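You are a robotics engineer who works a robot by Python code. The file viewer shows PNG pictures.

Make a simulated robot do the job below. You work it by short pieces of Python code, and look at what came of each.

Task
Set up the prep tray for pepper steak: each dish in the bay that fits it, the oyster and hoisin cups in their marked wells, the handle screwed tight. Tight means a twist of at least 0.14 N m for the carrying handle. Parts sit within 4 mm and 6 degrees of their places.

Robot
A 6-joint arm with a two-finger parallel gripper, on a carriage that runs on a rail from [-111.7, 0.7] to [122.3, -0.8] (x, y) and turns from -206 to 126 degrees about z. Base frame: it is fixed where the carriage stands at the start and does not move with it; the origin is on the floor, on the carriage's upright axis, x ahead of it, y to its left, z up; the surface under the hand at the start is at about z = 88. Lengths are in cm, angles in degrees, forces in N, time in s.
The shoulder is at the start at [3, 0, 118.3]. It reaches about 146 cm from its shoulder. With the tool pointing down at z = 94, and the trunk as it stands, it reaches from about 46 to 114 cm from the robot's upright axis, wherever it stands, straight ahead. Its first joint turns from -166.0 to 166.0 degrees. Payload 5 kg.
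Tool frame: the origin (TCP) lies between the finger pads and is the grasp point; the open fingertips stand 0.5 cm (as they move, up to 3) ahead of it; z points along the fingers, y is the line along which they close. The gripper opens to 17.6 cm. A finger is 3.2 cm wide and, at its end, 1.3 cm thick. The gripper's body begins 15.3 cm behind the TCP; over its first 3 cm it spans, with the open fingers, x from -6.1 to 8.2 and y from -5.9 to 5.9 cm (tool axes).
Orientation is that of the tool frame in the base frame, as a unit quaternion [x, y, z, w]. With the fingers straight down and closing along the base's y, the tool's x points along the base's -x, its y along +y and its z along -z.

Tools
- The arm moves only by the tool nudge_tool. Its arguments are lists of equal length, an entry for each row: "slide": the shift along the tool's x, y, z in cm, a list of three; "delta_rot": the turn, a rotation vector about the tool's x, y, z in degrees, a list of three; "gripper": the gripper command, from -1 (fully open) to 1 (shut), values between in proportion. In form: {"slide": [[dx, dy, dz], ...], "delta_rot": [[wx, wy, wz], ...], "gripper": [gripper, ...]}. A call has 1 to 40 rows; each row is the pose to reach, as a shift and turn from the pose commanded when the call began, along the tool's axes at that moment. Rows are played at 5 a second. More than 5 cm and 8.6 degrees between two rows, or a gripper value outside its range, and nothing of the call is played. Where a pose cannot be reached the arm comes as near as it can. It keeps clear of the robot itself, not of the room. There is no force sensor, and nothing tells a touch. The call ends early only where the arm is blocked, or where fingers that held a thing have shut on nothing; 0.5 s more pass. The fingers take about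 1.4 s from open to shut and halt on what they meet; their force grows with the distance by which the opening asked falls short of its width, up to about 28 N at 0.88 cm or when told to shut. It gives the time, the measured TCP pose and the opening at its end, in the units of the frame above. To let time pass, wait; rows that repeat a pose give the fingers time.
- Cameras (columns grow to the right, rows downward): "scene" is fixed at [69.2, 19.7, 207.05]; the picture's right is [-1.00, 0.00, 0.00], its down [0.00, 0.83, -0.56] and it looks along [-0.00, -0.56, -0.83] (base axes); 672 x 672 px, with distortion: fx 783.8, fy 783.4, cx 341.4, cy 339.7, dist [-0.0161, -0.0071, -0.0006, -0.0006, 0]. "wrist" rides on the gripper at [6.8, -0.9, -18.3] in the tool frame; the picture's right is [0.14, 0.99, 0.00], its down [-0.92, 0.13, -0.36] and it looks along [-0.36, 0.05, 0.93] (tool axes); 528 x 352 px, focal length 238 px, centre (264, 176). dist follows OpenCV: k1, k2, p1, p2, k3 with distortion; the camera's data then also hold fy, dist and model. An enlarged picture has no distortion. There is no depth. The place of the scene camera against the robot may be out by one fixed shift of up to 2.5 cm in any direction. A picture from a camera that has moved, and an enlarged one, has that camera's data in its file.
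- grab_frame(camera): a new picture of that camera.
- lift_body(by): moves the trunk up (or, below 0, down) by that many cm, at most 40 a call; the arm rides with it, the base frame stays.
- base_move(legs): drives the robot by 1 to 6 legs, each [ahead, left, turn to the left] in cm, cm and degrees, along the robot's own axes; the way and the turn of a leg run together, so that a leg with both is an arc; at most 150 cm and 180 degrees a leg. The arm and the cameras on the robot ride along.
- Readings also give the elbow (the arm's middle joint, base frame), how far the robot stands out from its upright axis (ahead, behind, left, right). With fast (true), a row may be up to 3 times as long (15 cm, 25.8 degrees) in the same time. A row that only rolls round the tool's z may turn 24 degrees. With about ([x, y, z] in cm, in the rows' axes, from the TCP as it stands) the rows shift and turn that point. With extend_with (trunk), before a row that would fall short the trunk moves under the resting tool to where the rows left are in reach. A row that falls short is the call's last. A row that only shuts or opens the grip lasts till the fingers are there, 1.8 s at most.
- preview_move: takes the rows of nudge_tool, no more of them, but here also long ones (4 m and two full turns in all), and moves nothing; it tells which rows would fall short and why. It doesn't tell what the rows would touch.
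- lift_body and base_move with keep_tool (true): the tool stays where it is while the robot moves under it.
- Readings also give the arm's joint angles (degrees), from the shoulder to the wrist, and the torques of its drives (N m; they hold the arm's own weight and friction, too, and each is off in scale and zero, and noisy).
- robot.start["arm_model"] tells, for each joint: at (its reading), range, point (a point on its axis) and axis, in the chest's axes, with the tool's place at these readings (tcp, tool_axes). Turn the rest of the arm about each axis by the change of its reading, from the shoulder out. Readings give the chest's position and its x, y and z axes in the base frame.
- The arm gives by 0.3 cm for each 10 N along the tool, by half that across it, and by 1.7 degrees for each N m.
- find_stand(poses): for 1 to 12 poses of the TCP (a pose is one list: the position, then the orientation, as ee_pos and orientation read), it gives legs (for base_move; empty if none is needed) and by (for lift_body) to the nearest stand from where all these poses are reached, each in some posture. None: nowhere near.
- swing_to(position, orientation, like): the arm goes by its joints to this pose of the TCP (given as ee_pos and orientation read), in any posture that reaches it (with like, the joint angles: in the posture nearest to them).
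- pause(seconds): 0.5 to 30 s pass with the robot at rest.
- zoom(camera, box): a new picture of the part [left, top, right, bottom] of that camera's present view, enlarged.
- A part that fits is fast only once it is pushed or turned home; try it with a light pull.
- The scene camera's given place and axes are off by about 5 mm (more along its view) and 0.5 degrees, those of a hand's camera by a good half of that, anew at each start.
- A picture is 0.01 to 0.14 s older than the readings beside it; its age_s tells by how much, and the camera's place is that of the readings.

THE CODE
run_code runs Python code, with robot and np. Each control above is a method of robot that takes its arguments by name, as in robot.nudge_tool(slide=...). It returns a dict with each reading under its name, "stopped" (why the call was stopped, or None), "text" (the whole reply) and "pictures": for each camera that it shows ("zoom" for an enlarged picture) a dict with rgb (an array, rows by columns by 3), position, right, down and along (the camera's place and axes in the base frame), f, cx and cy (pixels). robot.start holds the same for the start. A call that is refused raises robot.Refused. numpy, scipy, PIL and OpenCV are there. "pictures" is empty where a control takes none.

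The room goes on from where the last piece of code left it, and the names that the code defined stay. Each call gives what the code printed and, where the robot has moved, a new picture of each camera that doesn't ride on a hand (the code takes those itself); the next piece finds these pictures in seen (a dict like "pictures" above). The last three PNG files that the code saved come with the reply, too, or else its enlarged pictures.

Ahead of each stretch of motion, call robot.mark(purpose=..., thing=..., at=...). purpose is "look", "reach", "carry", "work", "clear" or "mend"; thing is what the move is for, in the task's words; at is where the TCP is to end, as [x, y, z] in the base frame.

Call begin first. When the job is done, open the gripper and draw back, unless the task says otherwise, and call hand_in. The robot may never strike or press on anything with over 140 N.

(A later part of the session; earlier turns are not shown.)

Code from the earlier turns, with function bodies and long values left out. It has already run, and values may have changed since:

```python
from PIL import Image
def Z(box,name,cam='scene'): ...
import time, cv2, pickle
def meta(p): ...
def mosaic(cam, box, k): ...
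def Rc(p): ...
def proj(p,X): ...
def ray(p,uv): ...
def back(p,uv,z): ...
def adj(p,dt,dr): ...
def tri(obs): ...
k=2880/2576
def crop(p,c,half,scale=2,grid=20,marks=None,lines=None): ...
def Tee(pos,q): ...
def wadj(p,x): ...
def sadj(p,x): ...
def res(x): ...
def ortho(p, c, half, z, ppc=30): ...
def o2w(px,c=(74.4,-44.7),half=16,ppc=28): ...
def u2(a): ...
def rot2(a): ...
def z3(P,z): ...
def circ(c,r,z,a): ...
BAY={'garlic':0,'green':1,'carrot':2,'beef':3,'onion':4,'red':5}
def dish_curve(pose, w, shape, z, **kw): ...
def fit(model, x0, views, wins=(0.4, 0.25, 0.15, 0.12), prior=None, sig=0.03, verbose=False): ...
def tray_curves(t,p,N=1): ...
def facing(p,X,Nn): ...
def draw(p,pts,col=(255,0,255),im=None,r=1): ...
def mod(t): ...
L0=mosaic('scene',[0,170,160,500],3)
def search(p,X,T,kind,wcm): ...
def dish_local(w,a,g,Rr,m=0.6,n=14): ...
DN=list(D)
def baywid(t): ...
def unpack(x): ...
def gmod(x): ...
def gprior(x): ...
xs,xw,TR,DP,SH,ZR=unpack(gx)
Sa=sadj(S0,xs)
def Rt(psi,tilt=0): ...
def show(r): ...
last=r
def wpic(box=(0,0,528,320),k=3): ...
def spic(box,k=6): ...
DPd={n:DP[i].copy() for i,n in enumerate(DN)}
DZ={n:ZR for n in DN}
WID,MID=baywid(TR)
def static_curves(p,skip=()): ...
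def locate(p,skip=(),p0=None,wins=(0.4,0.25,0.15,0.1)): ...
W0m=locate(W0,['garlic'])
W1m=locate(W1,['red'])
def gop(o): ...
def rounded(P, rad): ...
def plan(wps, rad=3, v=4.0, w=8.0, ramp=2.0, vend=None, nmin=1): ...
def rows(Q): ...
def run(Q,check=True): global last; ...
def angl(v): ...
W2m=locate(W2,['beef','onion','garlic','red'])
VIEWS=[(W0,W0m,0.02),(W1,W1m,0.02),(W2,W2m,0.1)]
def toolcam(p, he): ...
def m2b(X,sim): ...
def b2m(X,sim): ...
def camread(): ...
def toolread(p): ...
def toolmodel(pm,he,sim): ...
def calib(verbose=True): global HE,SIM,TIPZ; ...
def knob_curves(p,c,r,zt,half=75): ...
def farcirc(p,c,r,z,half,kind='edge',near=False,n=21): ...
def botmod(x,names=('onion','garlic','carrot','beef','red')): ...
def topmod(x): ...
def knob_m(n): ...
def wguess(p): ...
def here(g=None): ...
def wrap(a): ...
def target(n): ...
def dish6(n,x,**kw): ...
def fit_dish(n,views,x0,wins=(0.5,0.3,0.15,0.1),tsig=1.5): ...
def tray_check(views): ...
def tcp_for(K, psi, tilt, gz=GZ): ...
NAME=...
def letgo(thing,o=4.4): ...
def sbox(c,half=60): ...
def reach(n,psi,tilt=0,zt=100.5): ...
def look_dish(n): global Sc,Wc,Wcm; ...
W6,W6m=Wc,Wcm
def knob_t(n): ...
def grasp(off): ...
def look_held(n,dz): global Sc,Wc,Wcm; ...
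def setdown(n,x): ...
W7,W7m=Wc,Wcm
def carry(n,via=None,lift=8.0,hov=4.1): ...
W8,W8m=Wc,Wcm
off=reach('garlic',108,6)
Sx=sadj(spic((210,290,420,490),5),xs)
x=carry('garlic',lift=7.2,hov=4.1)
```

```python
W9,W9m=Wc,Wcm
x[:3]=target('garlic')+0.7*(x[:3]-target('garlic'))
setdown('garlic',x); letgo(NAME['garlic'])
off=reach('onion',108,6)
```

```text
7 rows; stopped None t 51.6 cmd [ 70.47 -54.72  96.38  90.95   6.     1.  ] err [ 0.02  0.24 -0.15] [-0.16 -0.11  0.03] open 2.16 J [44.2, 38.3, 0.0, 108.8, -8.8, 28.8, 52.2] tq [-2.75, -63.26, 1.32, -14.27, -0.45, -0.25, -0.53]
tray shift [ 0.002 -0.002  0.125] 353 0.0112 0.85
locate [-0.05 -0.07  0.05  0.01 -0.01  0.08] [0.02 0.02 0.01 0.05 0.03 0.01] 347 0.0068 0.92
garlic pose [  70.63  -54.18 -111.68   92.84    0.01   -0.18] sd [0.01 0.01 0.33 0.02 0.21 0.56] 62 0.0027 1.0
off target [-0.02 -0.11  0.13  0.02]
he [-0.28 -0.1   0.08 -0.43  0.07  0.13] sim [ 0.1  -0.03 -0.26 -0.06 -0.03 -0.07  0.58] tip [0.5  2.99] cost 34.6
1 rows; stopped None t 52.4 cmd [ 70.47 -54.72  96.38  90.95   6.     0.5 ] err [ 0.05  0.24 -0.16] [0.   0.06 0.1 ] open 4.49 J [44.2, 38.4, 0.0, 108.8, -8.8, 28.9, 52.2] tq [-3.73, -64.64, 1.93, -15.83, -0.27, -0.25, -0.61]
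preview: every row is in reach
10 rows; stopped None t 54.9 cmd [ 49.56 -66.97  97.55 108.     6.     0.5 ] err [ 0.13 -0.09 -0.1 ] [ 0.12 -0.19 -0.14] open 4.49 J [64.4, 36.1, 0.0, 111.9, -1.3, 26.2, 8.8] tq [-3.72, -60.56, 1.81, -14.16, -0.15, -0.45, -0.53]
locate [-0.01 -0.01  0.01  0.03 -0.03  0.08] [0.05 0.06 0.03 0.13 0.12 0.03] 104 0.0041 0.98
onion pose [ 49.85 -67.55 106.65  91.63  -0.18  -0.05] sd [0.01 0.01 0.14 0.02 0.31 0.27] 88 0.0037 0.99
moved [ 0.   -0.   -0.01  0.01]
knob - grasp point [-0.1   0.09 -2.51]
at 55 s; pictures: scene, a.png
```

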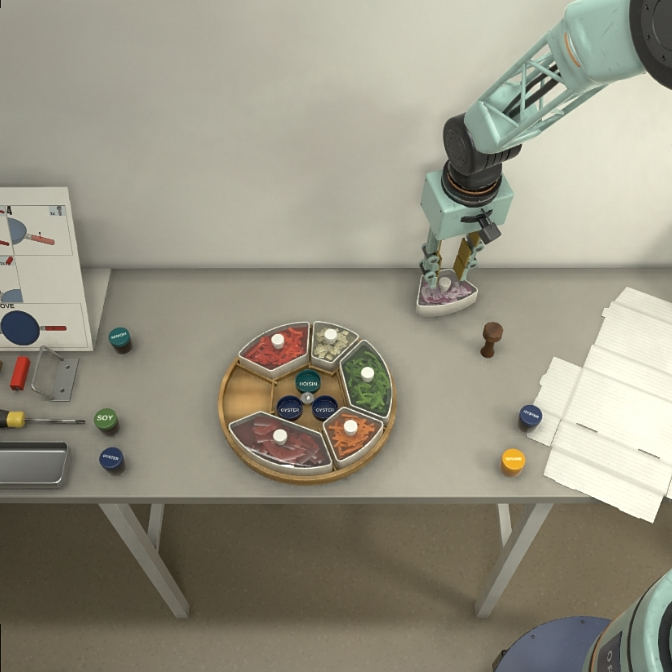

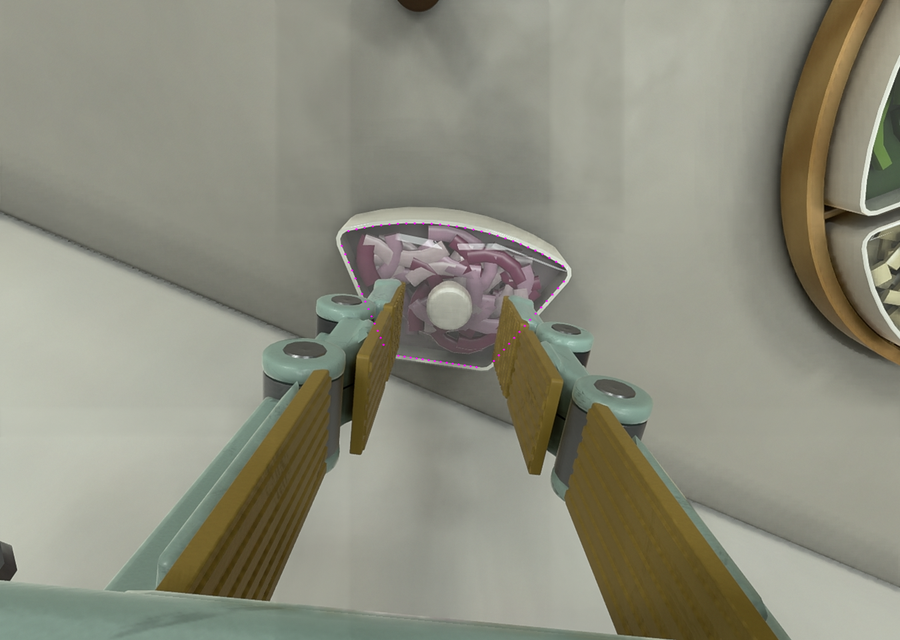

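```python
VIEWS.append((Wc,Wcm,0.13))
grasp(np.r_[off[:2]*0.6,-2.55]); assert 1.8<last['opening']<2.4
x=carry('onion',lift=8.3,hov=4.1)
```

```text
4 rows; stopped None t 56.5 cmd [ 49.5  -66.91  95.   108.     6.     1.  ] err [ 0.    0.06 -0.02] [ 0.09 -0.02  0.01] open 2.17 J [64.3, 37.9, 0.0, 112.7, -1.9, 23.6, 9.4] tq [-2.24, -61.45, 1.57, -14.66, -0.11, -0.3, -0.61]
preview: every row is in reach
19 rows; stopped None t 60.8 cmd [ 85.26 -45.26 100.26  -0.98   6.     1.  ] err [ 0.07 -0.06 -0.1 ] [ 0.17 -0.27 -0.06] open 2.17 J [32.6, 42.6, 0.0, 91.9, -3.7, 50.6, 150.8] tq [-3.84, -72.9, 1.16, -18.78, -0.26, 0.53, -0.49]
tray shift [ 0.009 -0.005  0.238] 329 0.0139 0.85
locate [-0.03  0.13 -0.03 -0.15 -0.05  0.08] [0.02 0.03 0.02 0.05 0.04 0.03] 340 0.0132 0.86
onion pose [  84.37  -45.25 -362.31   96.83    0.23   -0.22] sd [0.01 0.01 0.11 0.01 0.19 0.24] 86 0.004 0.99
off target [ 0.01 -0.06  0.01  4.01]
at 61 s; pictures: scene, a.png
```

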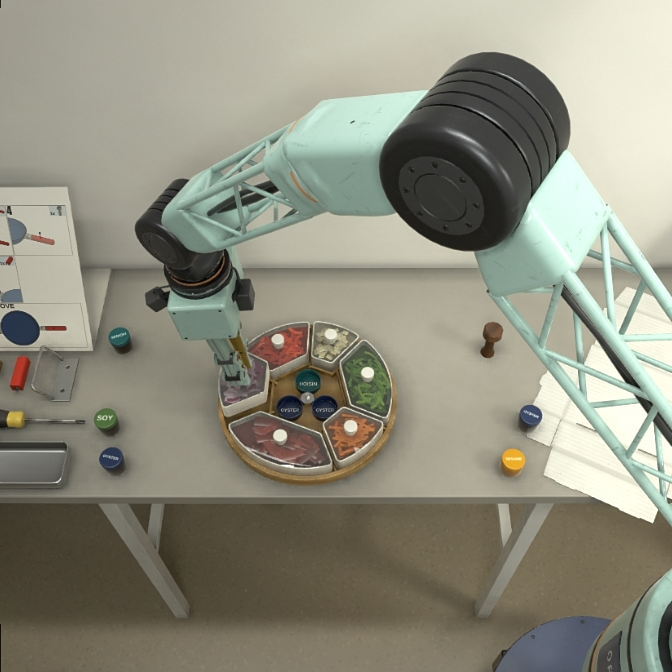

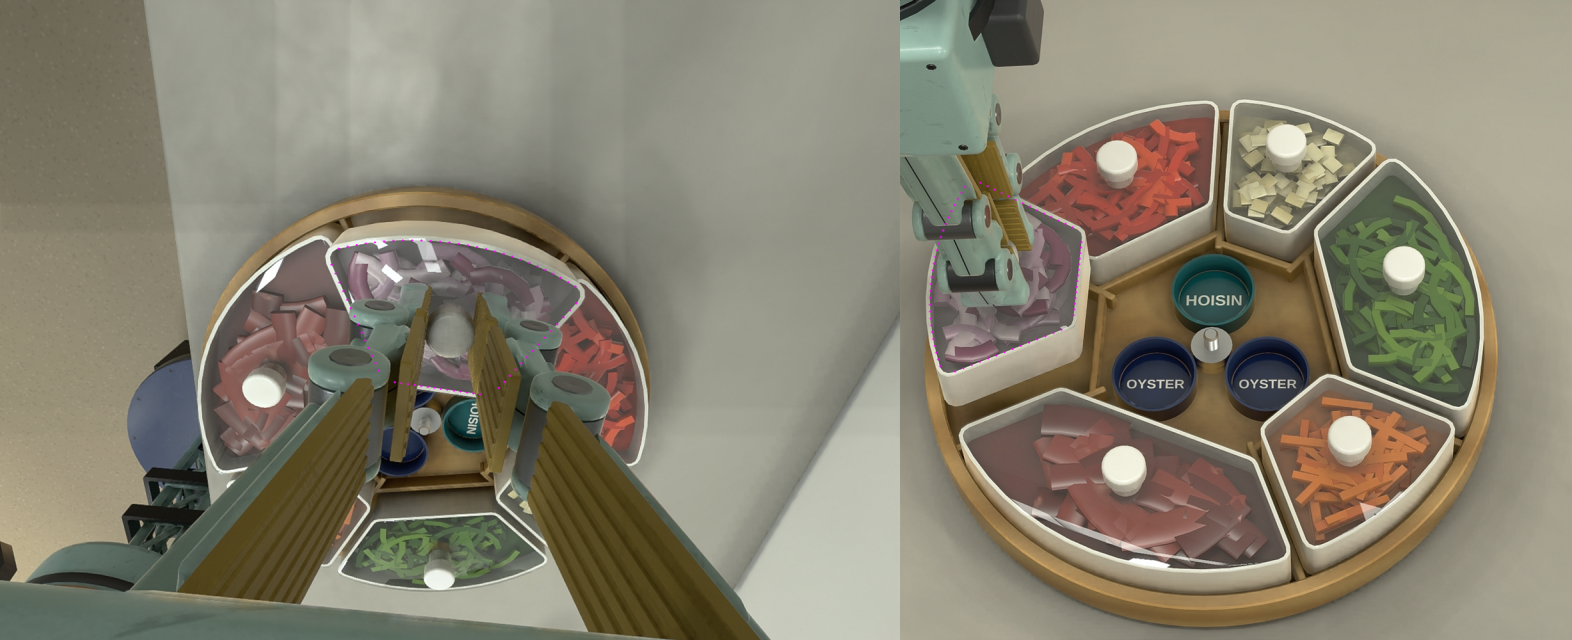

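```python
x[:3]=target('onion')+0.7*(x[:3]-target('onion'))
setdown('onion',x)
WB=VIEWS[6][1]  # beef hover view
CUP0={'hoisin':(208,434),'oyL':(164,1088),'soy':(135,875),'oyR':(2421,855),'ses':(2329,1097)}
CV={'hoisin':[Sa,W1m,W2m,W7m,W8m],'oyL':[Sa,W1m,W7m,WB],'soy':[Sa,W1m,W2m,W7m],'oyR':[Sa,W0m,W6m],'ses':[Sa,W0m,W6m]}
CUP={}
for n,c in CUP0.items():
    z0=91.9 if n=='oyR' else 91.6
    c0=back(Sa,np.array(c)*k,z0)[0]
    x,inf=fit(lambda x:[farcirc(p,x,x[3],x[2],80) for p in CV[n]],np.r_[c0,1.9],None,wins=(0.3,0.2,0.1))
    CUP[n]=x; print(n,x.round(2),inf['n'],inf['med'],inf['inl'])
ims=[]
for p in (Sa,W0m,W6m):
    c=CUP['oyR']; A=np.arange(0,361,5.); ppc=p['f']/((c[:3]-p['position'])@Rc(p)[2]); hf=int(ppc*3.6)
    ims.append(cv2.resize(crop(p,proj(p,c[:3]-[0,0,1.7])[0],hf,600/2/hf,grid=0,lines=[proj(p,circ(c,c[3],c[2],A)[0]),proj(p,circ(c,c[3],c[2]-3.3,A)[0])]),(600,600)))
for p in (Sa,W0m,W6m):
    c=CUP['ses']; A=np.arange(0,361,5.); ppc=p['f']/((c[:3]-p['position'])@Rc(p)[2]); hf=int(ppc*3.6)
    ims.append(cv2.resize(crop(p,proj(p,c[:3]-[0,0,1.7])[0],hf,600/2/hf,grid=0,lines=[proj(p,circ(c,c[3],c[2],A)[0]),proj(p,circ(c,c[3],c[2]-3.3,A)[0])]),(600,600)))
Image.fromarray(np.vstack([np.hstack(ims[:3]),np.hstack(ims[3:])])).save('b.png')
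```

```text
7 rows; stopped None t 62.5 cmd [ 85.25 -45.22  96.19  -0.99   6.     1.  ] err [-0.12 -0.02 -0.15] [ 0.06 -0.04 -0.05] open 2.17 J [32.6, 44.9, 0.0, 93.0, -4.0, 47.3, 151.3] tq [-1.8, -72.29, 1.92, -16.14, -0.09, 0.63, -0.63]
tray shift [ 0.011 -0.004  0.257] 339 0.016 0.85
locate [ 0.08  0.02  0.03 -0.03 -0.   -0.03] [0.02 0.02 0.02 0.04 0.04 0.03] 383 0.015 0.87
onion pose [  84.31  -45.21 -362.39   92.84    0.03   -0.18] sd [0.   0.01 0.1  0.01 0.18 0.23] 94 0.004 1.0
off target [-0.04 -0.01 -0.07  0.02]
he [-0.28 -0.1   0.07 -0.44  0.07  0.14] sim [ 0.1  -0.04 -0.26 -0.04 -0.03 -0.08  0.57] tip [0.49 2.99] cost 39.4
hoisin [107.96 -56.96  91.49   1.86] 104 0.014 0.96
oyL [105.6  -33.35  91.64   1.82] 63 0.0195 0.97
soy [107.68 -40.51  91.62   1.82] 81 0.0108 0.99
oyR [ 37.27 -40.62  91.77   1.84] 63 0.006 0.98
ses [ 41.12 -32.67  91.57   1.84] 63 0.0069 1.0
at 63 s; pictures: scene, a.png, b.png
```

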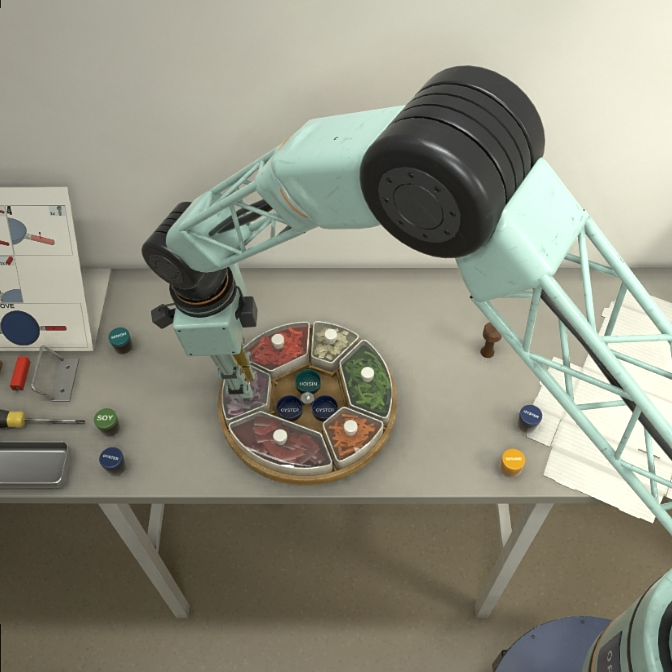

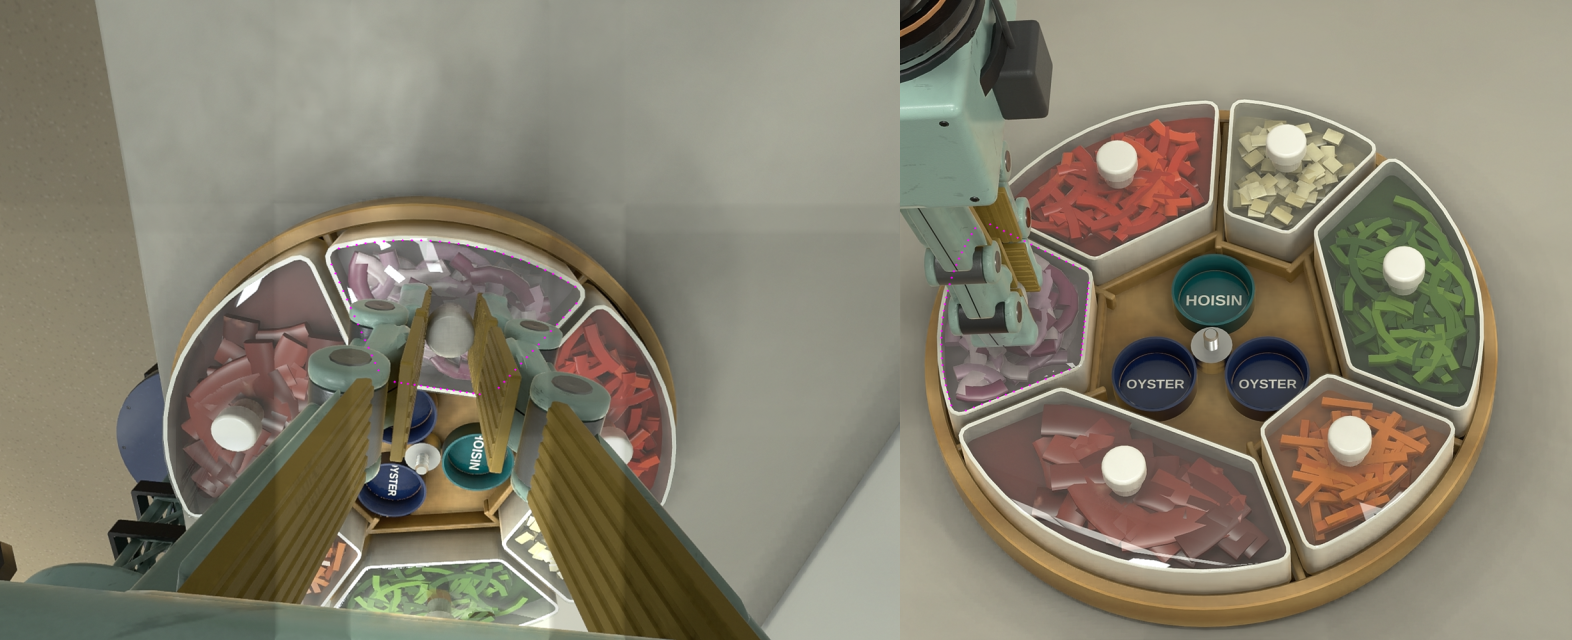

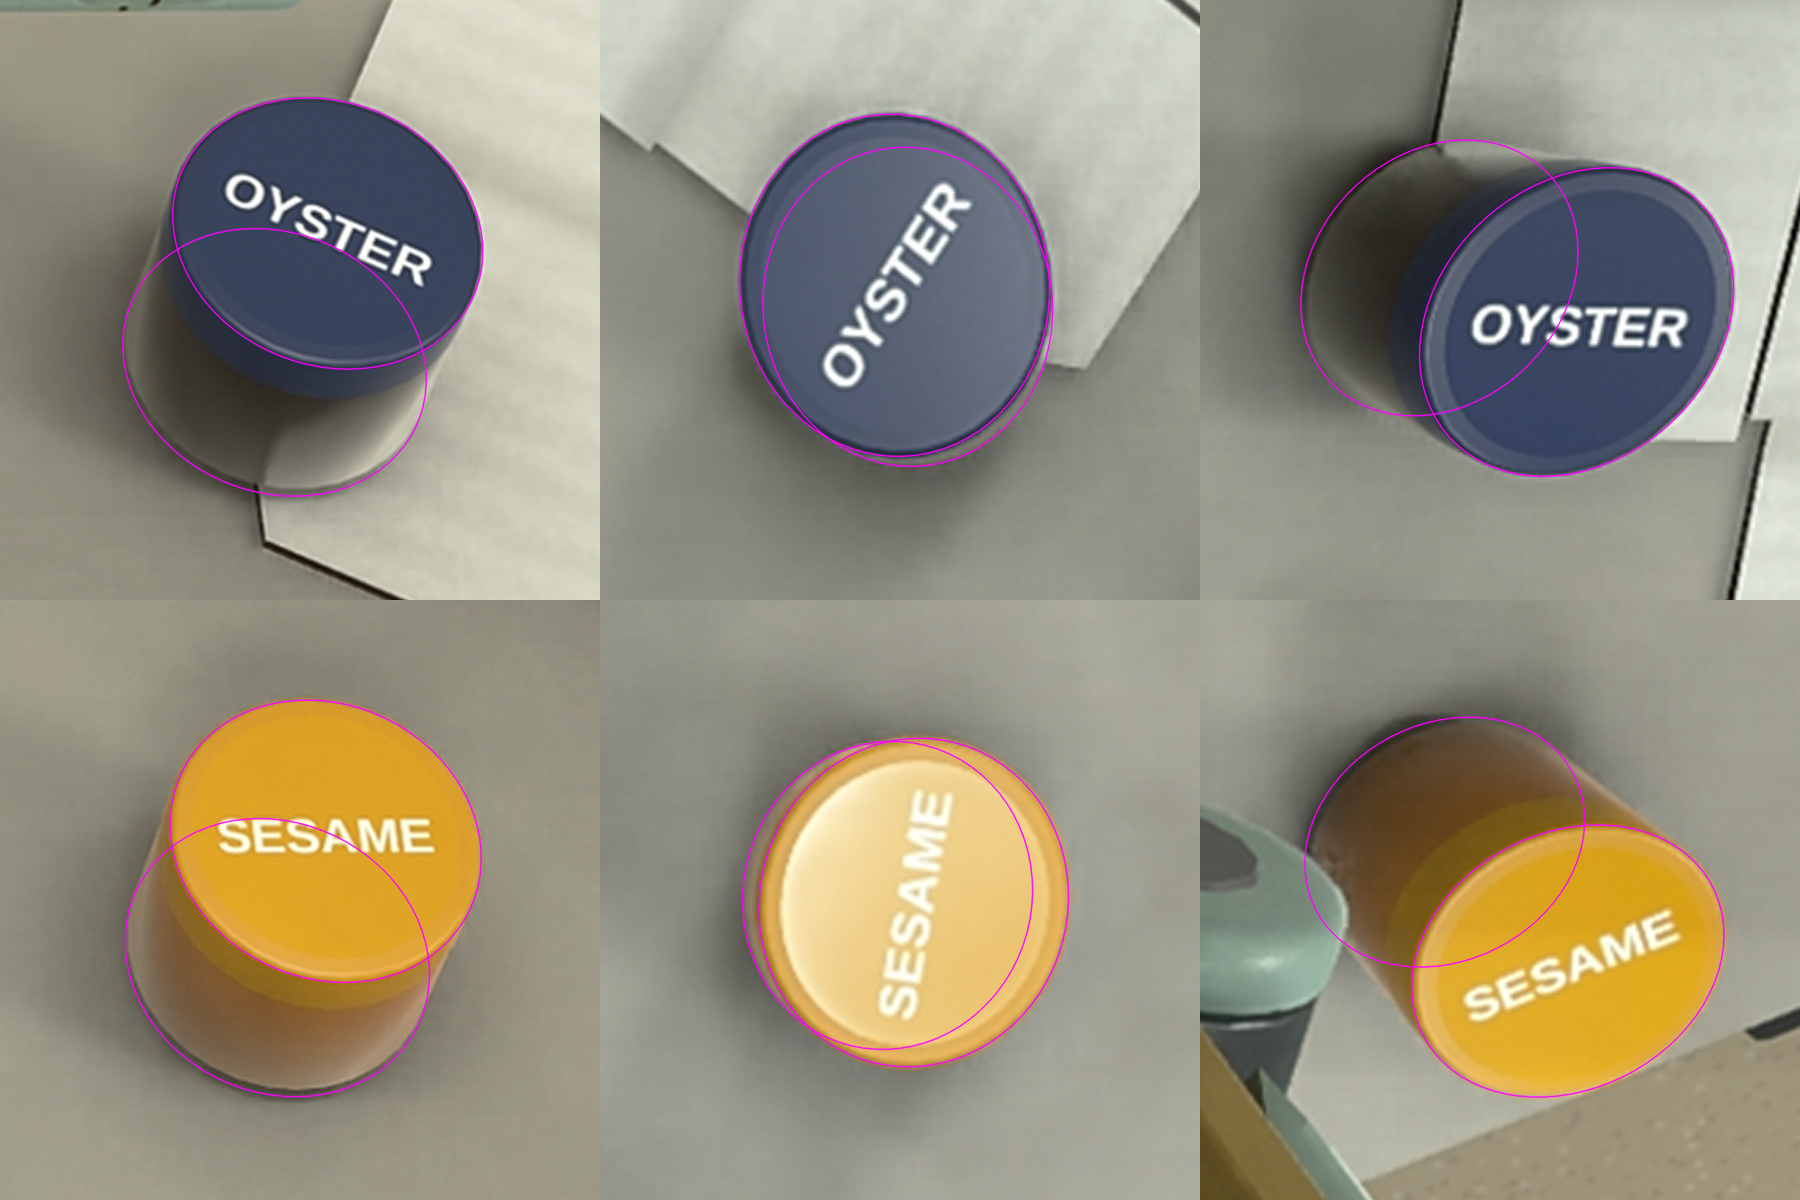

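```python
WELL={'hoisin':TR[:2]+TR[13]*u2(TR[14]),'oyL':TR[:2]+TR[13]*u2(TR[14]+120),'oyR':TR[:2]+TR[13]*u2(TR[14]+240)}
print(WELL)
obs=np.vstack([dish_curve(DPd[n],WID[BAY[n]],SH+np.array([-1,-1,1])*0.21,0,m=0.1,n=60)[0][:,:2] for n in DN]+[TR[:2]+0.4*u2(np.arange(0,360,20))])
def clear(c,psi,others,o=4.5,th=1.5):
    P=np.vstack([obs]+[q+1.85*u2(np.arange(0,360,5)) for q in others]); L=(P-c)@rot2(psi)
    dx=np.abs(L[:,0])-1.65; dy=np.abs(np.abs(L[:,1])-(o/2+th/2))-th/2
    return np.where((dx<0)&(dy<0),np.maximum(dx,dy),np.hypot(dx.clip(0),dy.clip(0))).min()
for n,oth in (('oyL',[]),('oyR',['oyL']),('hoisin',['oyL','oyR'])):
    print(n,[(a,round(float(clear(WELL[n],a,[WELL[o] for o in oth])),1)) for a in range(0,180,5) if clear(WELL[n],a,[WELL[o] for o in oth])>0])
for n in WELL:
    x,inf=fit(lambda x:[(p,*circ(x,x[3],x[2],np.arange(0,360,10.)),'edge') for p in (Sa,W1m,W9m,WB)],np.r_[WELL[n],90.44,2.24],None,wins=(0.12,0.08)); 
    y,inf2=fit(lambda y:[(p,*circ(x,y[0],x[2],np.arange(0,360,10.)),'edge') for p in (Sa,W1m,W9m,WB)],[2.06],None,wins=(0.1,0.08)); print(n,x.round(2),y,inf['med'],inf['inl'],inf2['inl'])
L0a=sadj(L0,xs)
print('easel front corner',back(L0a,[(279,543)],88.1),'back',back(L0a,[(333,295)],88.4))
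for z in (110,115,118,120,125): print(z,back(L0a,[(201,50)],z))
print(Image.fromarray(W7['rgb']).size)
Image.fromarray(W7['rgb']).save('a.png')
```

```text
{'hoisin': array([ 74.34307423, -48.21857607]), 'oyL': array([ 77.34424657, -43.08912368]), 'oyR': array([ 71.40142432, -43.05475838])}
oyL [(30, 0.0)]
oyR [(100, 0.1), (105, 0.1), (145, 0.0), (150, 0.2), (155, 0.1)]
hoisin [(90, 0.1), (95, 0.1)]
hoisin [ 74.35 -48.23  90.43   2.24] [2.09669243] 0.0032 0.99 0.97
oyL [ 77.35 -43.09  90.44   2.24] [2.09533499] 0.0034 0.99 0.98
oyR [ 71.41 -43.07  90.43   2.24] [2.09589458] 0.0032 0.99 0.96
easel front corner [[113.21087209 -56.02753709  88.1       ]] back [[112.90378728 -74.8526516   88.4       ]]
110 [[115.08947025 -75.15117166 110.        ]]
115 [[112.66119198 -70.14094917 115.        ]]
118 [[111.20422502 -67.13481567 118.        ]]
120 [[110.23291371 -65.13072668 120.        ]]
125 [[107.80463545 -60.12050419 125.        ]]
(1350, 960)
at 63 s; pictures: a.png
```

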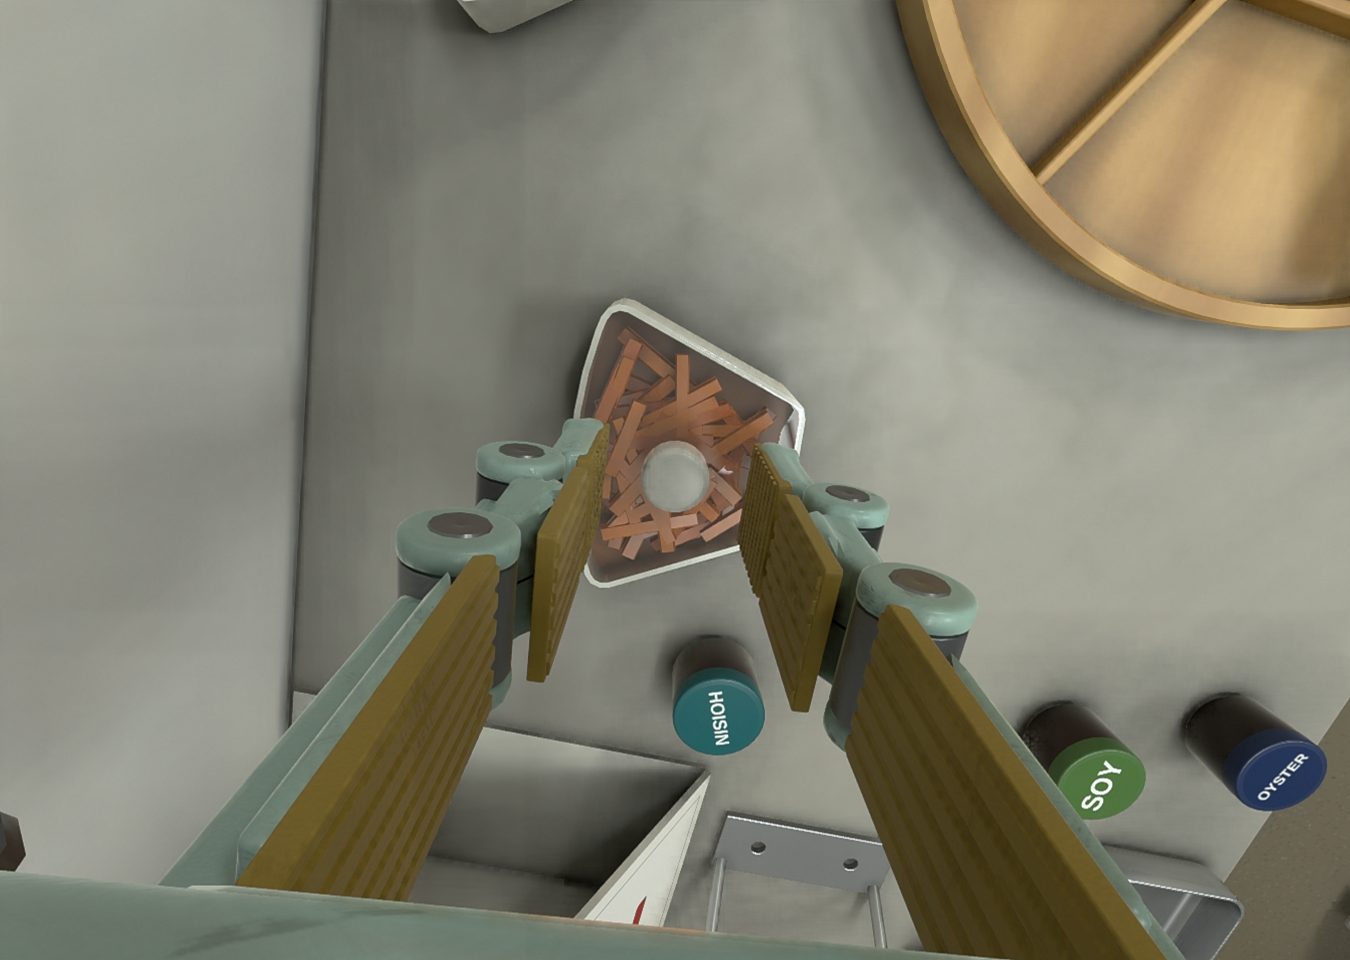

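```python
for n,oth in (('oyL',[]),('oyR',['oyL']),('hoisin',['oyL','oyR'])):
    a0=angl(WELL[n]-TR[:2])
    for d in (0,0.3,0.5,0.7):
        cs=[(round(float(clear(WELL[n]-d*u2(a),a,[WELL[o] for o in oth],o=4.3,th=1.4)),2),round(a)) for a in np.arange(a0-60,a0+60,1.)]
        print(n,d,max(cs))
```

```text
oyL 0 (0.13, 30)
oyL 0.3 (0.38, 30)
oyL 0.5 (0.55, 30)
oyL 0.7 (0.71, 30)
oyR 0 (0.32, 151)
oyR 0.3 (0.57, 152)
oyR 0.5 (0.73, 152)
oyR 0.7 (0.89, 153)
hoisin 0 (0.27, -87)
hoisin 0.3 (0.53, -86)
hoisin 0.5 (0.71, -86)
hoisin 0.7 (0.84, -88)
at 63 s; pictures: none, as the robot has not moved
```

```python
NAME.update(oyL='oyster cup',oyR='oyster cup',hoisin='hoisin cup')
CX={'oyL':0.5,'oyR':0.5,'hoisin':-0.5}; CPSI={'oyL':30,'oyR':152,'hoisin':94}; CZ=1.6; CR=1.84
for n in ('oyL','hoisin','soy','ses'):
    y,inf=fit(lambda x:[farcirc(Sa,x,CR,91.57,80)],CUP[n][:2],None,wins=(0.2,0.1)); print(n,y.round(2),CUP[n].round(2)); CUP[n]=np.r_[y,91.57,CR]
def look_cup(n,c0,skip=()):
    global Wc,Wcm,Sc
    Wc=wpic((40,0,490,320),3); Sc=sadj(spic(sbox(c0[:3],56),6),xs); Wcm=locate(Wc,skip,wguess(Wc),wins=(0.25,0.15,0.1))
    x,inf=fit(lambda x:[farcirc(Sc,x,CR,x[2],85),farcirc(Wcm,x,CR,x[2],85)],c0[:3],None,wins=(0.3,0.2,0.1),prior=lambda x:[(x[2]-c0[2])/0.05])
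    print(n,x.round(2),'diff',(x-c0[:3]).round(2),inf['n'],inf['med'],inf['inl'])
    pt,Rm=toolmodel(Wcm,HE,SIM); print('in tool',(Rm.T@(x-pt)).round(2))
    ims=[]; A=np.arange(0,361,5.)
    for p in (Wcm,Sc):
        ppc=p['f']/((x-p['position'])@Rc(p)[2]); hf=int(ppc*5.5)
        ims.append(cv2.resize(crop(p,proj(p,x-[0,0,1.7])[0],hf,700/2/hf,grid=0,lines=[proj(p,circ(x,CR,x[2],A)[0]),proj(p,circ(x,CR,x[2]-3.1,A)[0])]),(700,700)))
    Image.fromarray(np.hstack(ims)).save('a.png')
    return x,pt,Rm
def reach_cup(n,psi,zt=100.5,o=5.5):
    c=m2b(CUP[n][:3],SIM)[0]; G=c-Rt(psi).apply([CX[n],0,CZ]); h=here()
    robot.mark(purpose='reach',thing=NAME[n],at=G.tolist())
    run(plan([(h[0],h[1],zt,h[3],h[4],h[5]),(G[0],G[1],zt-1,psi,0,gop(o)),(G[0],G[1],G[2]+2.5,psi,0,gop(o))],rad=2.7,v=4))
    x,pt,Rm=look_cup(n,CUP[n]); off=x-(pt+Rm@[CX[n],0,CZ]); print('off',off.round(2)); return off
letgo(NAME['onion'])
off=reach_cup('oyL',30)
```

```text
oyL [105.61 -33.35] [105.6  -33.35  91.64   1.82]
hoisin [107.94 -56.94] [107.96 -56.96  91.49   1.86]
soy [107.69 -40.52] [107.68 -40.51  91.62   1.82]
ses [ 41.13 -32.68] [ 41.12 -32.67  91.57   1.84]
1 rows; stopped None t 63.3 cmd [ 85.25 -45.22  96.19  -0.99   6.     0.5 ] err [-0.12 -0.01 -0.16] [ 0.17 -0.16 -0.05] open 4.42 J [32.6, 44.9, 0.0, 93.0, -4.0, 47.2, 151.2] tq [-4.14, -71.49, 1.12, -17.13, -0.35, 0.25, -0.55]
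preview: every row is in reach
10 rows; stopped None t 65.9 cmd [105.47 -33.62  95.42  30.     0.     0.38] err [-0.1  -0.05 -0.07] [ 0.   0.  -0.2] open 5.35 J [20.9, 52.2, 0.0, 76.5, -0.1, 51.2, 129.2] tq [-2.34, -78.99, 1.29, -19.12, -0.04, -0.09, -0.46]
locate [-0.07 -0.14 -0.05  0.05 -0.25 -0.18] [0.22 0.2  0.15 0.26 0.31 0.23] 33 0.0139 0.91
oyL [105.59 -33.49  91.59] diff [-0.01 -0.13  0.02] 28 0.0032 0.89
in tool [ 0.61 -0.05  3.93]
off [ 0.08  0.1  -2.33]
at 66 s; pictures: scene, a.png
```

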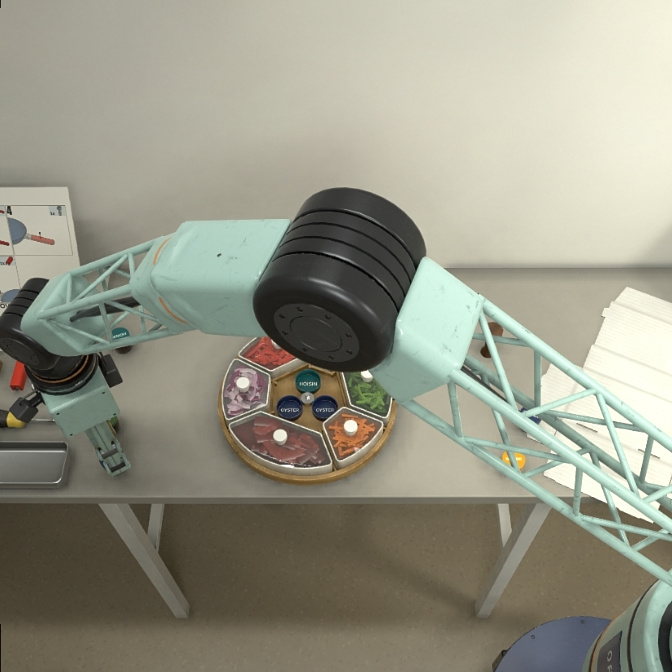

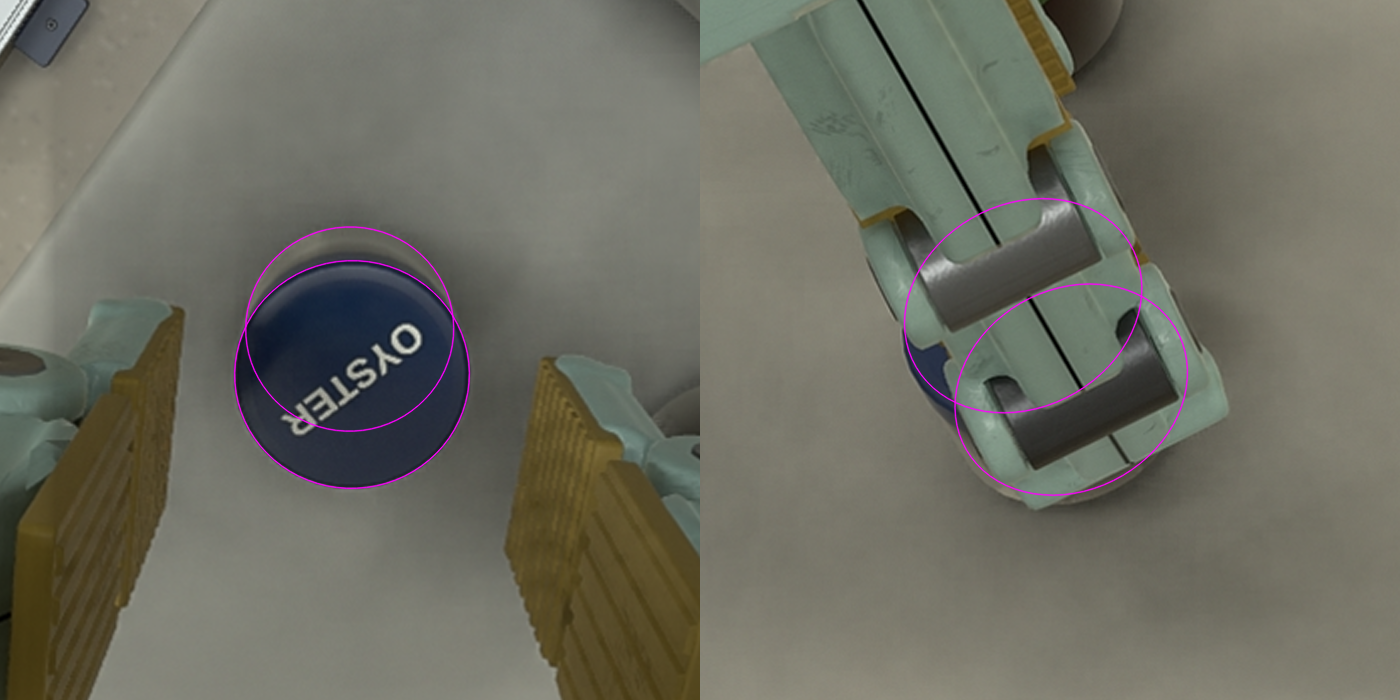

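```python
def grasp(off,g=1):
    h=here(); G=h.copy(); G[:3]+=off
    Q=plan([G],v=1.5,ramp=1.2); G[5]=g
    run(np.vstack([Q,G]),False)
def static_curves(p,skip=()):
    o=[(p,*circ(TR[:2],TR[4],TR[2]+TR[17],np.arange(0,360,5.)),'edge')]
    for n in DN:
        if n not in skip: o.append((p,*dish_curve(DPd[n],WID[BAY[n]],SH,DZ[n]),'wout'))
    return o
def carry_cup(n,lift=8.2,hov=2.0):
    h=here(); ps=CPSI[n]; c=m2b(np.r_[WELL[n],92.77],SIM)[0]; G=c-Rt(ps).apply([CX[n],0,CZ])
    robot.mark(purpose='carry',thing=NAME[n],at=G.tolist())
    run(plan([(h[0],h[1],h[2]+lift,h[3],0,h[5]),(G[0],G[1],h[2]+lift,ps,0,h[5]),(G[0],G[1],G[2]+hov,ps,0,h[5])],rad=2.4,v=3.4,ramp=2.5))
    return look_cup(n,np.r_[WELL[n],92.77+hov])
grasp(np.r_[off[:2]*0.7,-2.42],gop(3.0)); assert 3.3<last['opening']<3.9
x,pt,Rm=carry_cup('oyL')
```

```text
4 rows; stopped None t 67.6 cmd [105.52 -33.55  93.    30.     0.     0.66] err [ 0.06 -0.11 -0.07] [ 0.   0.  -0.2] open 3.7 J [20.9, 53.6, 0.0, 76.7, 0.0, 49.8, 129.2] tq [-2.73, -79.74, 0.16, -18.22, -0.25, -0.1, -0.47]
preview: every row is in reach
15 rows; stopped None t 71.1 cmd [ 77.03 -43.37  96.12  30.     0.     0.66] err [-0.17 -0.05 -0.07] [-0.03  0.11 -0.2 ] open 3.7 J [36.3, 38.3, 0.0, 108.8, -0.1, 32.9, 113.9] tq [-2.41, -61.85, 1.51, -13.99, -0.14, -0.12, -0.54]
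locate [-0.02 -0.01  0.02 -0.09 -0.01 -0.  ] [0.02 0.01 0.01 0.03 0.03 0.02] 340 0.0054 0.98
oyL [ 77.2  -43.28  94.74] diff [-0.15 -0.19 -0.03] 38 0.0056 0.89
in tool [ 0.5 -0.   1.6]
at 71 s; pictures: scene, a.png
```

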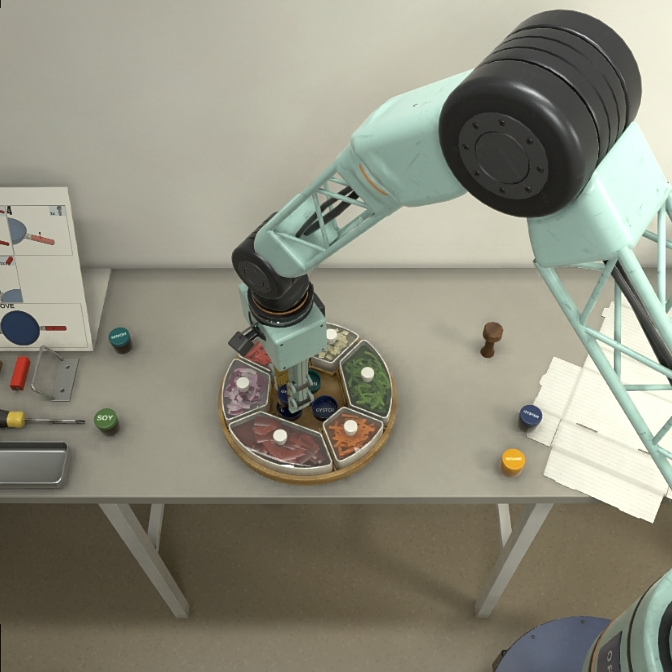

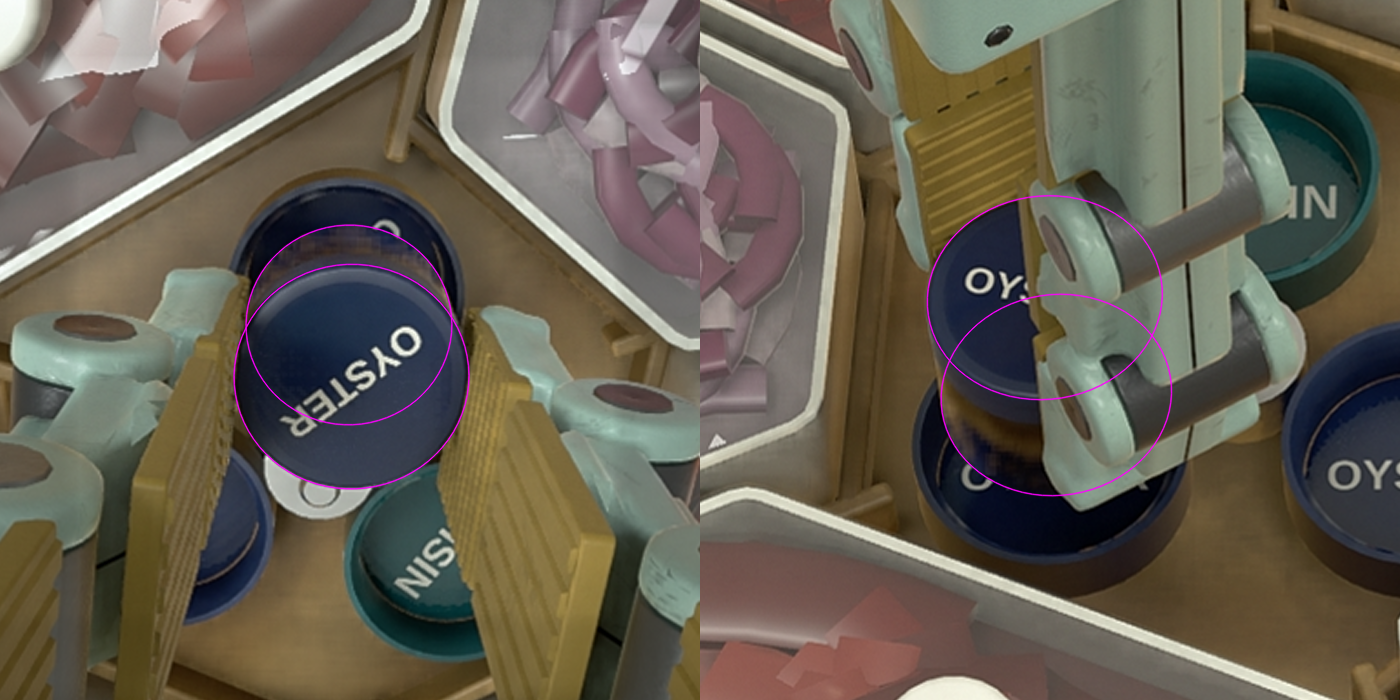

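```python
def set_cup(n,x,gain=0.75):
    VIEWS.append((Wc,Wcm,0.03))
    h=here(); e=(WELL[n]-x[:2])*gain; dz=x[2]-92.77+0.05
    run(plan([(h[0]+e[0],h[1]+e[1],h[2]-0.4,h[3],0,h[5]),(h[0]+e[0],h[1]+e[1],h[2]-dz,h[3],0,h[5])],rad=0.2,v=0.8,ramp=1.5),False)
    x,pt,Rm=look_cup(n,np.r_[WELL[n],92.77]); VIEWS.append((Wc,Wcm,0.03)); calib(False)
    for p,_,_ in VIEWS: p['cache'].clear()
    assert abs(x[2]-92.77)<0.15 and np.linalg.norm(x[:2]-WELL[n])<0.27
set_cup('oyL',x)
```

```text
5 rows; stopped None t 72.3 cmd [ 77.14 -43.22  94.1   30.     0.     0.66] err [-0.1  -0.09  0.12] [ 0.08  0.14 -0.23] open 3.7 J [36.1, 39.8, 0.0, 109.0, -0.1, 31.3, 114.1] tq [-5.3, -61.76, 1.24, -13.65, 0.34, -0.49, -0.66]
locate [-0.04  0.01 -0.02 -0.11 -0.08  0.07] [0.01 0.01 0.01 0.03 0.03 0.02] 334 0.0055 0.96
oyL [ 77.36 -43.05  92.78] diff [0.02 0.04 0.01] 36 0.0024 0.89
in tool [ 0.5  -0.    1.61]
he [-0.28 -0.1   0.07 -0.46  0.08  0.14] sim [ 0.1  -0.03 -0.26 -0.03 -0.03 -0.08  0.58] tip [0.49 2.99] cost 42.2
at 72 s; pictures: scene, a.png
```

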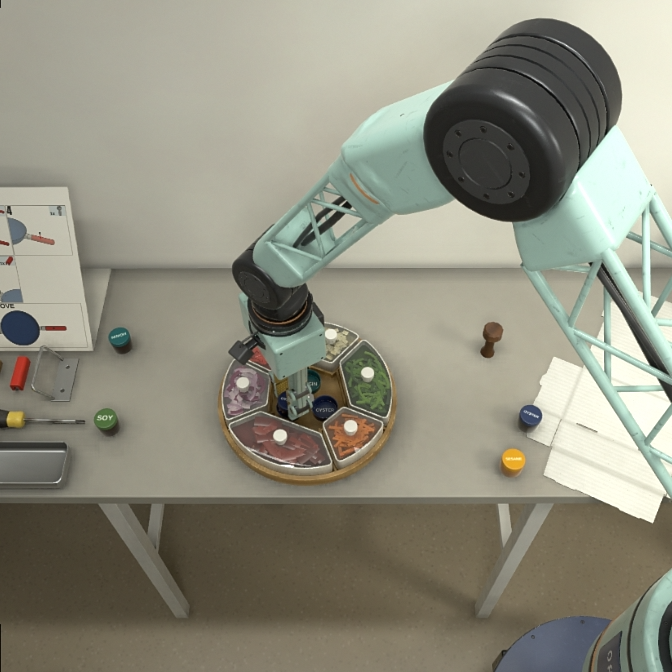

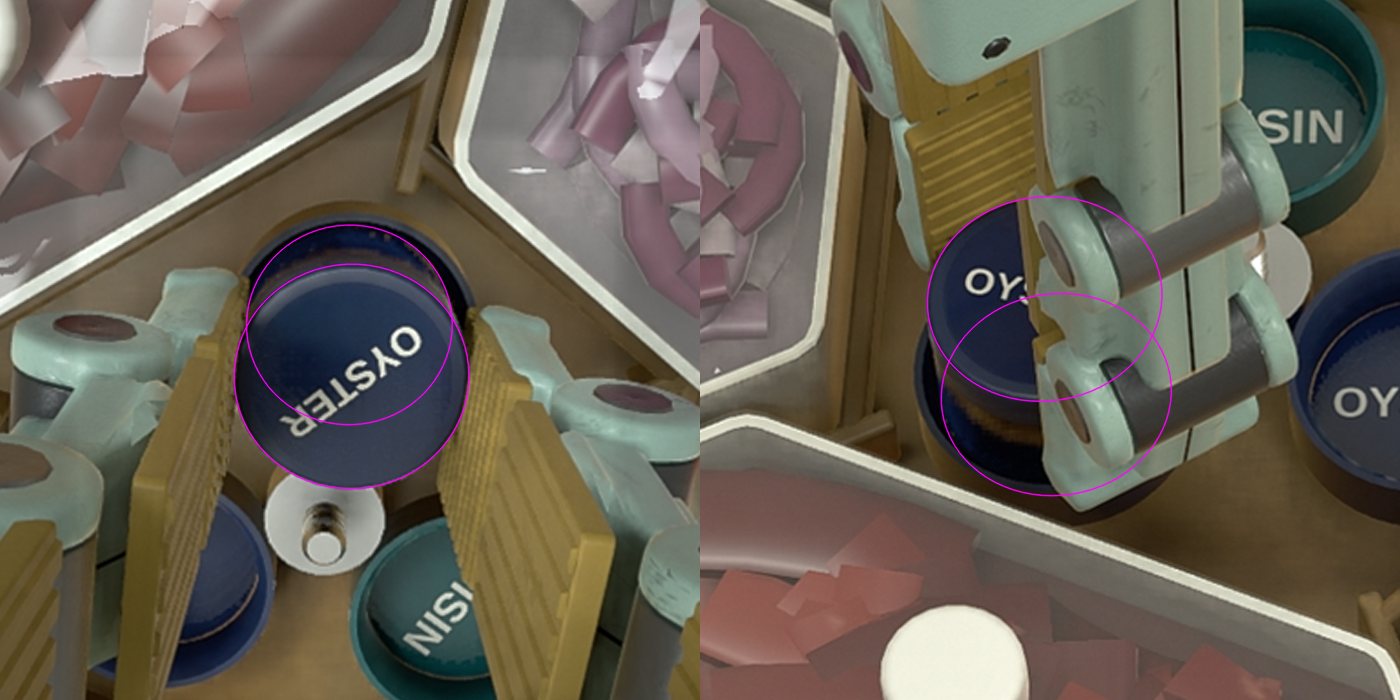

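```python
W10,W10m=Wc,Wcm
letgo(NAME['oyL'],4.35)
off=reach_cup('oyR',95)
```

```text
1 rows; stopped None t 72.9 cmd [ 77.14 -43.22  94.1   30.     0.     0.51] err [0.05 0.   0.04] [0.05 0.25 0.02] open 4.34 J [36.0, 39.9, 0.0, 109.0, -0.4, 31.3, 114.4] tq [-3.86, -63.46, 1.9, -14.11, -0.12, -0.08, -0.67]
preview: every row is in reach
15 rows; stopped None t 76.5 cmd [ 37.21 -41.07  95.6   95.     0.     0.38] err [-0.13  0.15 -0.06] [ 0.15  0.17 -0.06] open 5.27 J [64.6, 26.3, 0.0, 144.0, -0.6, 9.8, 21.0] tq [-3.4, -44.2, 1.38, -5.24, -0.03, 0.32, -0.74]
locate [-0.05  0.01  0.12 -0.   -0.11  0.07] [0.12 0.16 0.11 0.16 0.19 0.21] 58 0.0048 1.0
oyR [ 37.23 -40.66  91.66] diff [-0.05 -0.05 -0.11] 42 0.0191 1.0
in tool [ 0.26 -0.01  4.25]
off [ 0.01 -0.23 -2.65]
at 77 s; pictures: scene, a.png
```

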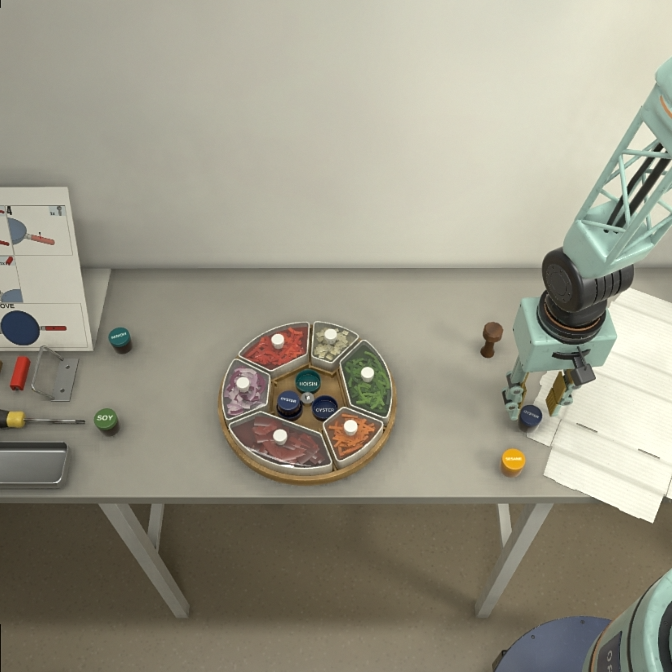

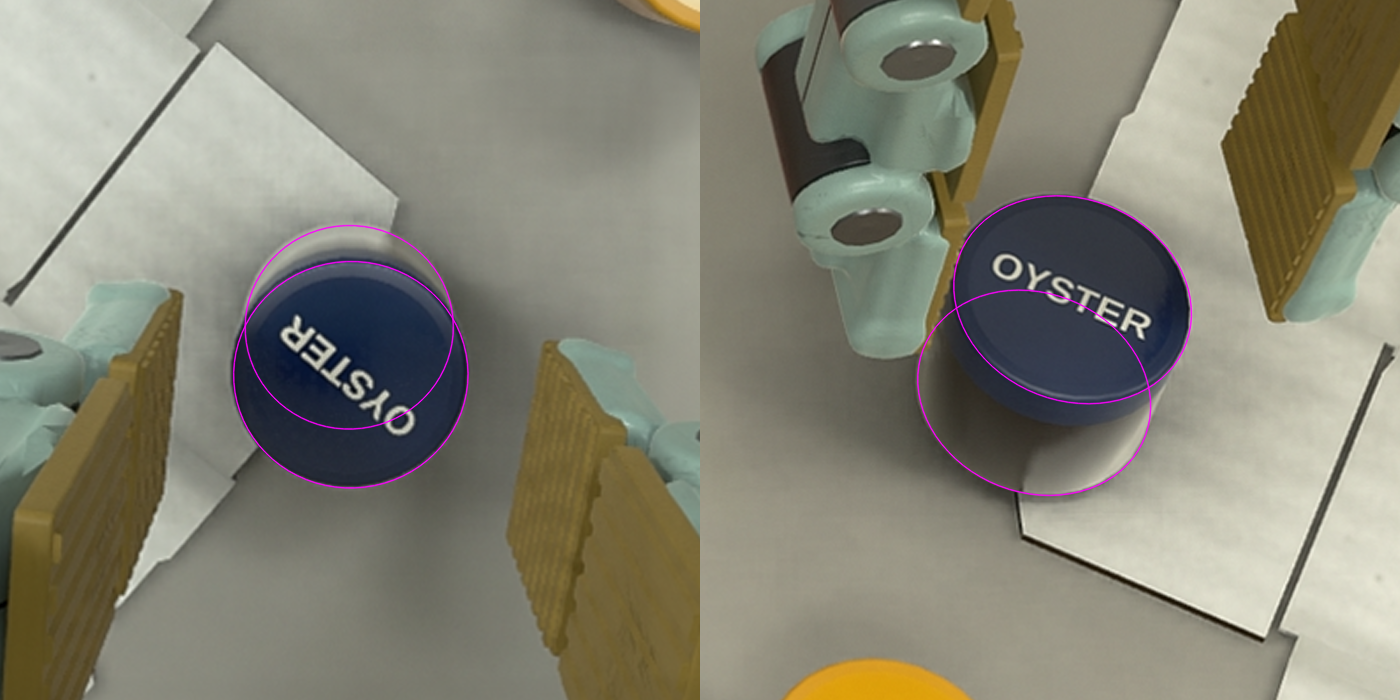

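```python
W11,W11m=Wc,Wcm
grasp(np.r_[off[:2]*0.7,-2.52],gop(3.0)); assert 3.3<last['opening']<3.9
x,pt,Rm=carry_cup('oyR',lift=8.0)
```

```text
4 rows; stopped None t 78.5 cmd [ 37.21 -41.23  93.08  95.     0.     0.66] err [-0.    0.29  0.11] [ 0.07  0.25 -0.22] open 3.66 J [64.6, 29.5, 0.0, 144.5, -1.2, 6.2, 21.7] tq [-3.28, -45.48, 1.37, -4.84, -0.3, 0.18, -0.49]
preview: every row is in reach
17 rows; stopped None t 82.4 cmd [ 71.93 -43.31  96.12 152.     0.     0.66] err [-0.02 -0.04 -0.01] [ 0.    0.   -0.13] open 3.66 J [38.7, 36.1, 0.0, 114.4, 0.0, 29.4, -10.6] tq [-1.76, -60.09, 0.93, -13.57, -0.28, 0.09, -0.58]
locate [ 0.01  0.03 -0.05 -0.1  -0.1  -0.04] [0.01 0.02 0.01 0.03 0.03 0.02] 349 0.0045 0.97
oyR [ 71.38 -43.17  94.78] diff [-0.02 -0.11  0.01] 38 0.0094 0.87
in tool [ 0.46 -0.    1.5 ]
at 82 s; pictures: scene, a.png
```

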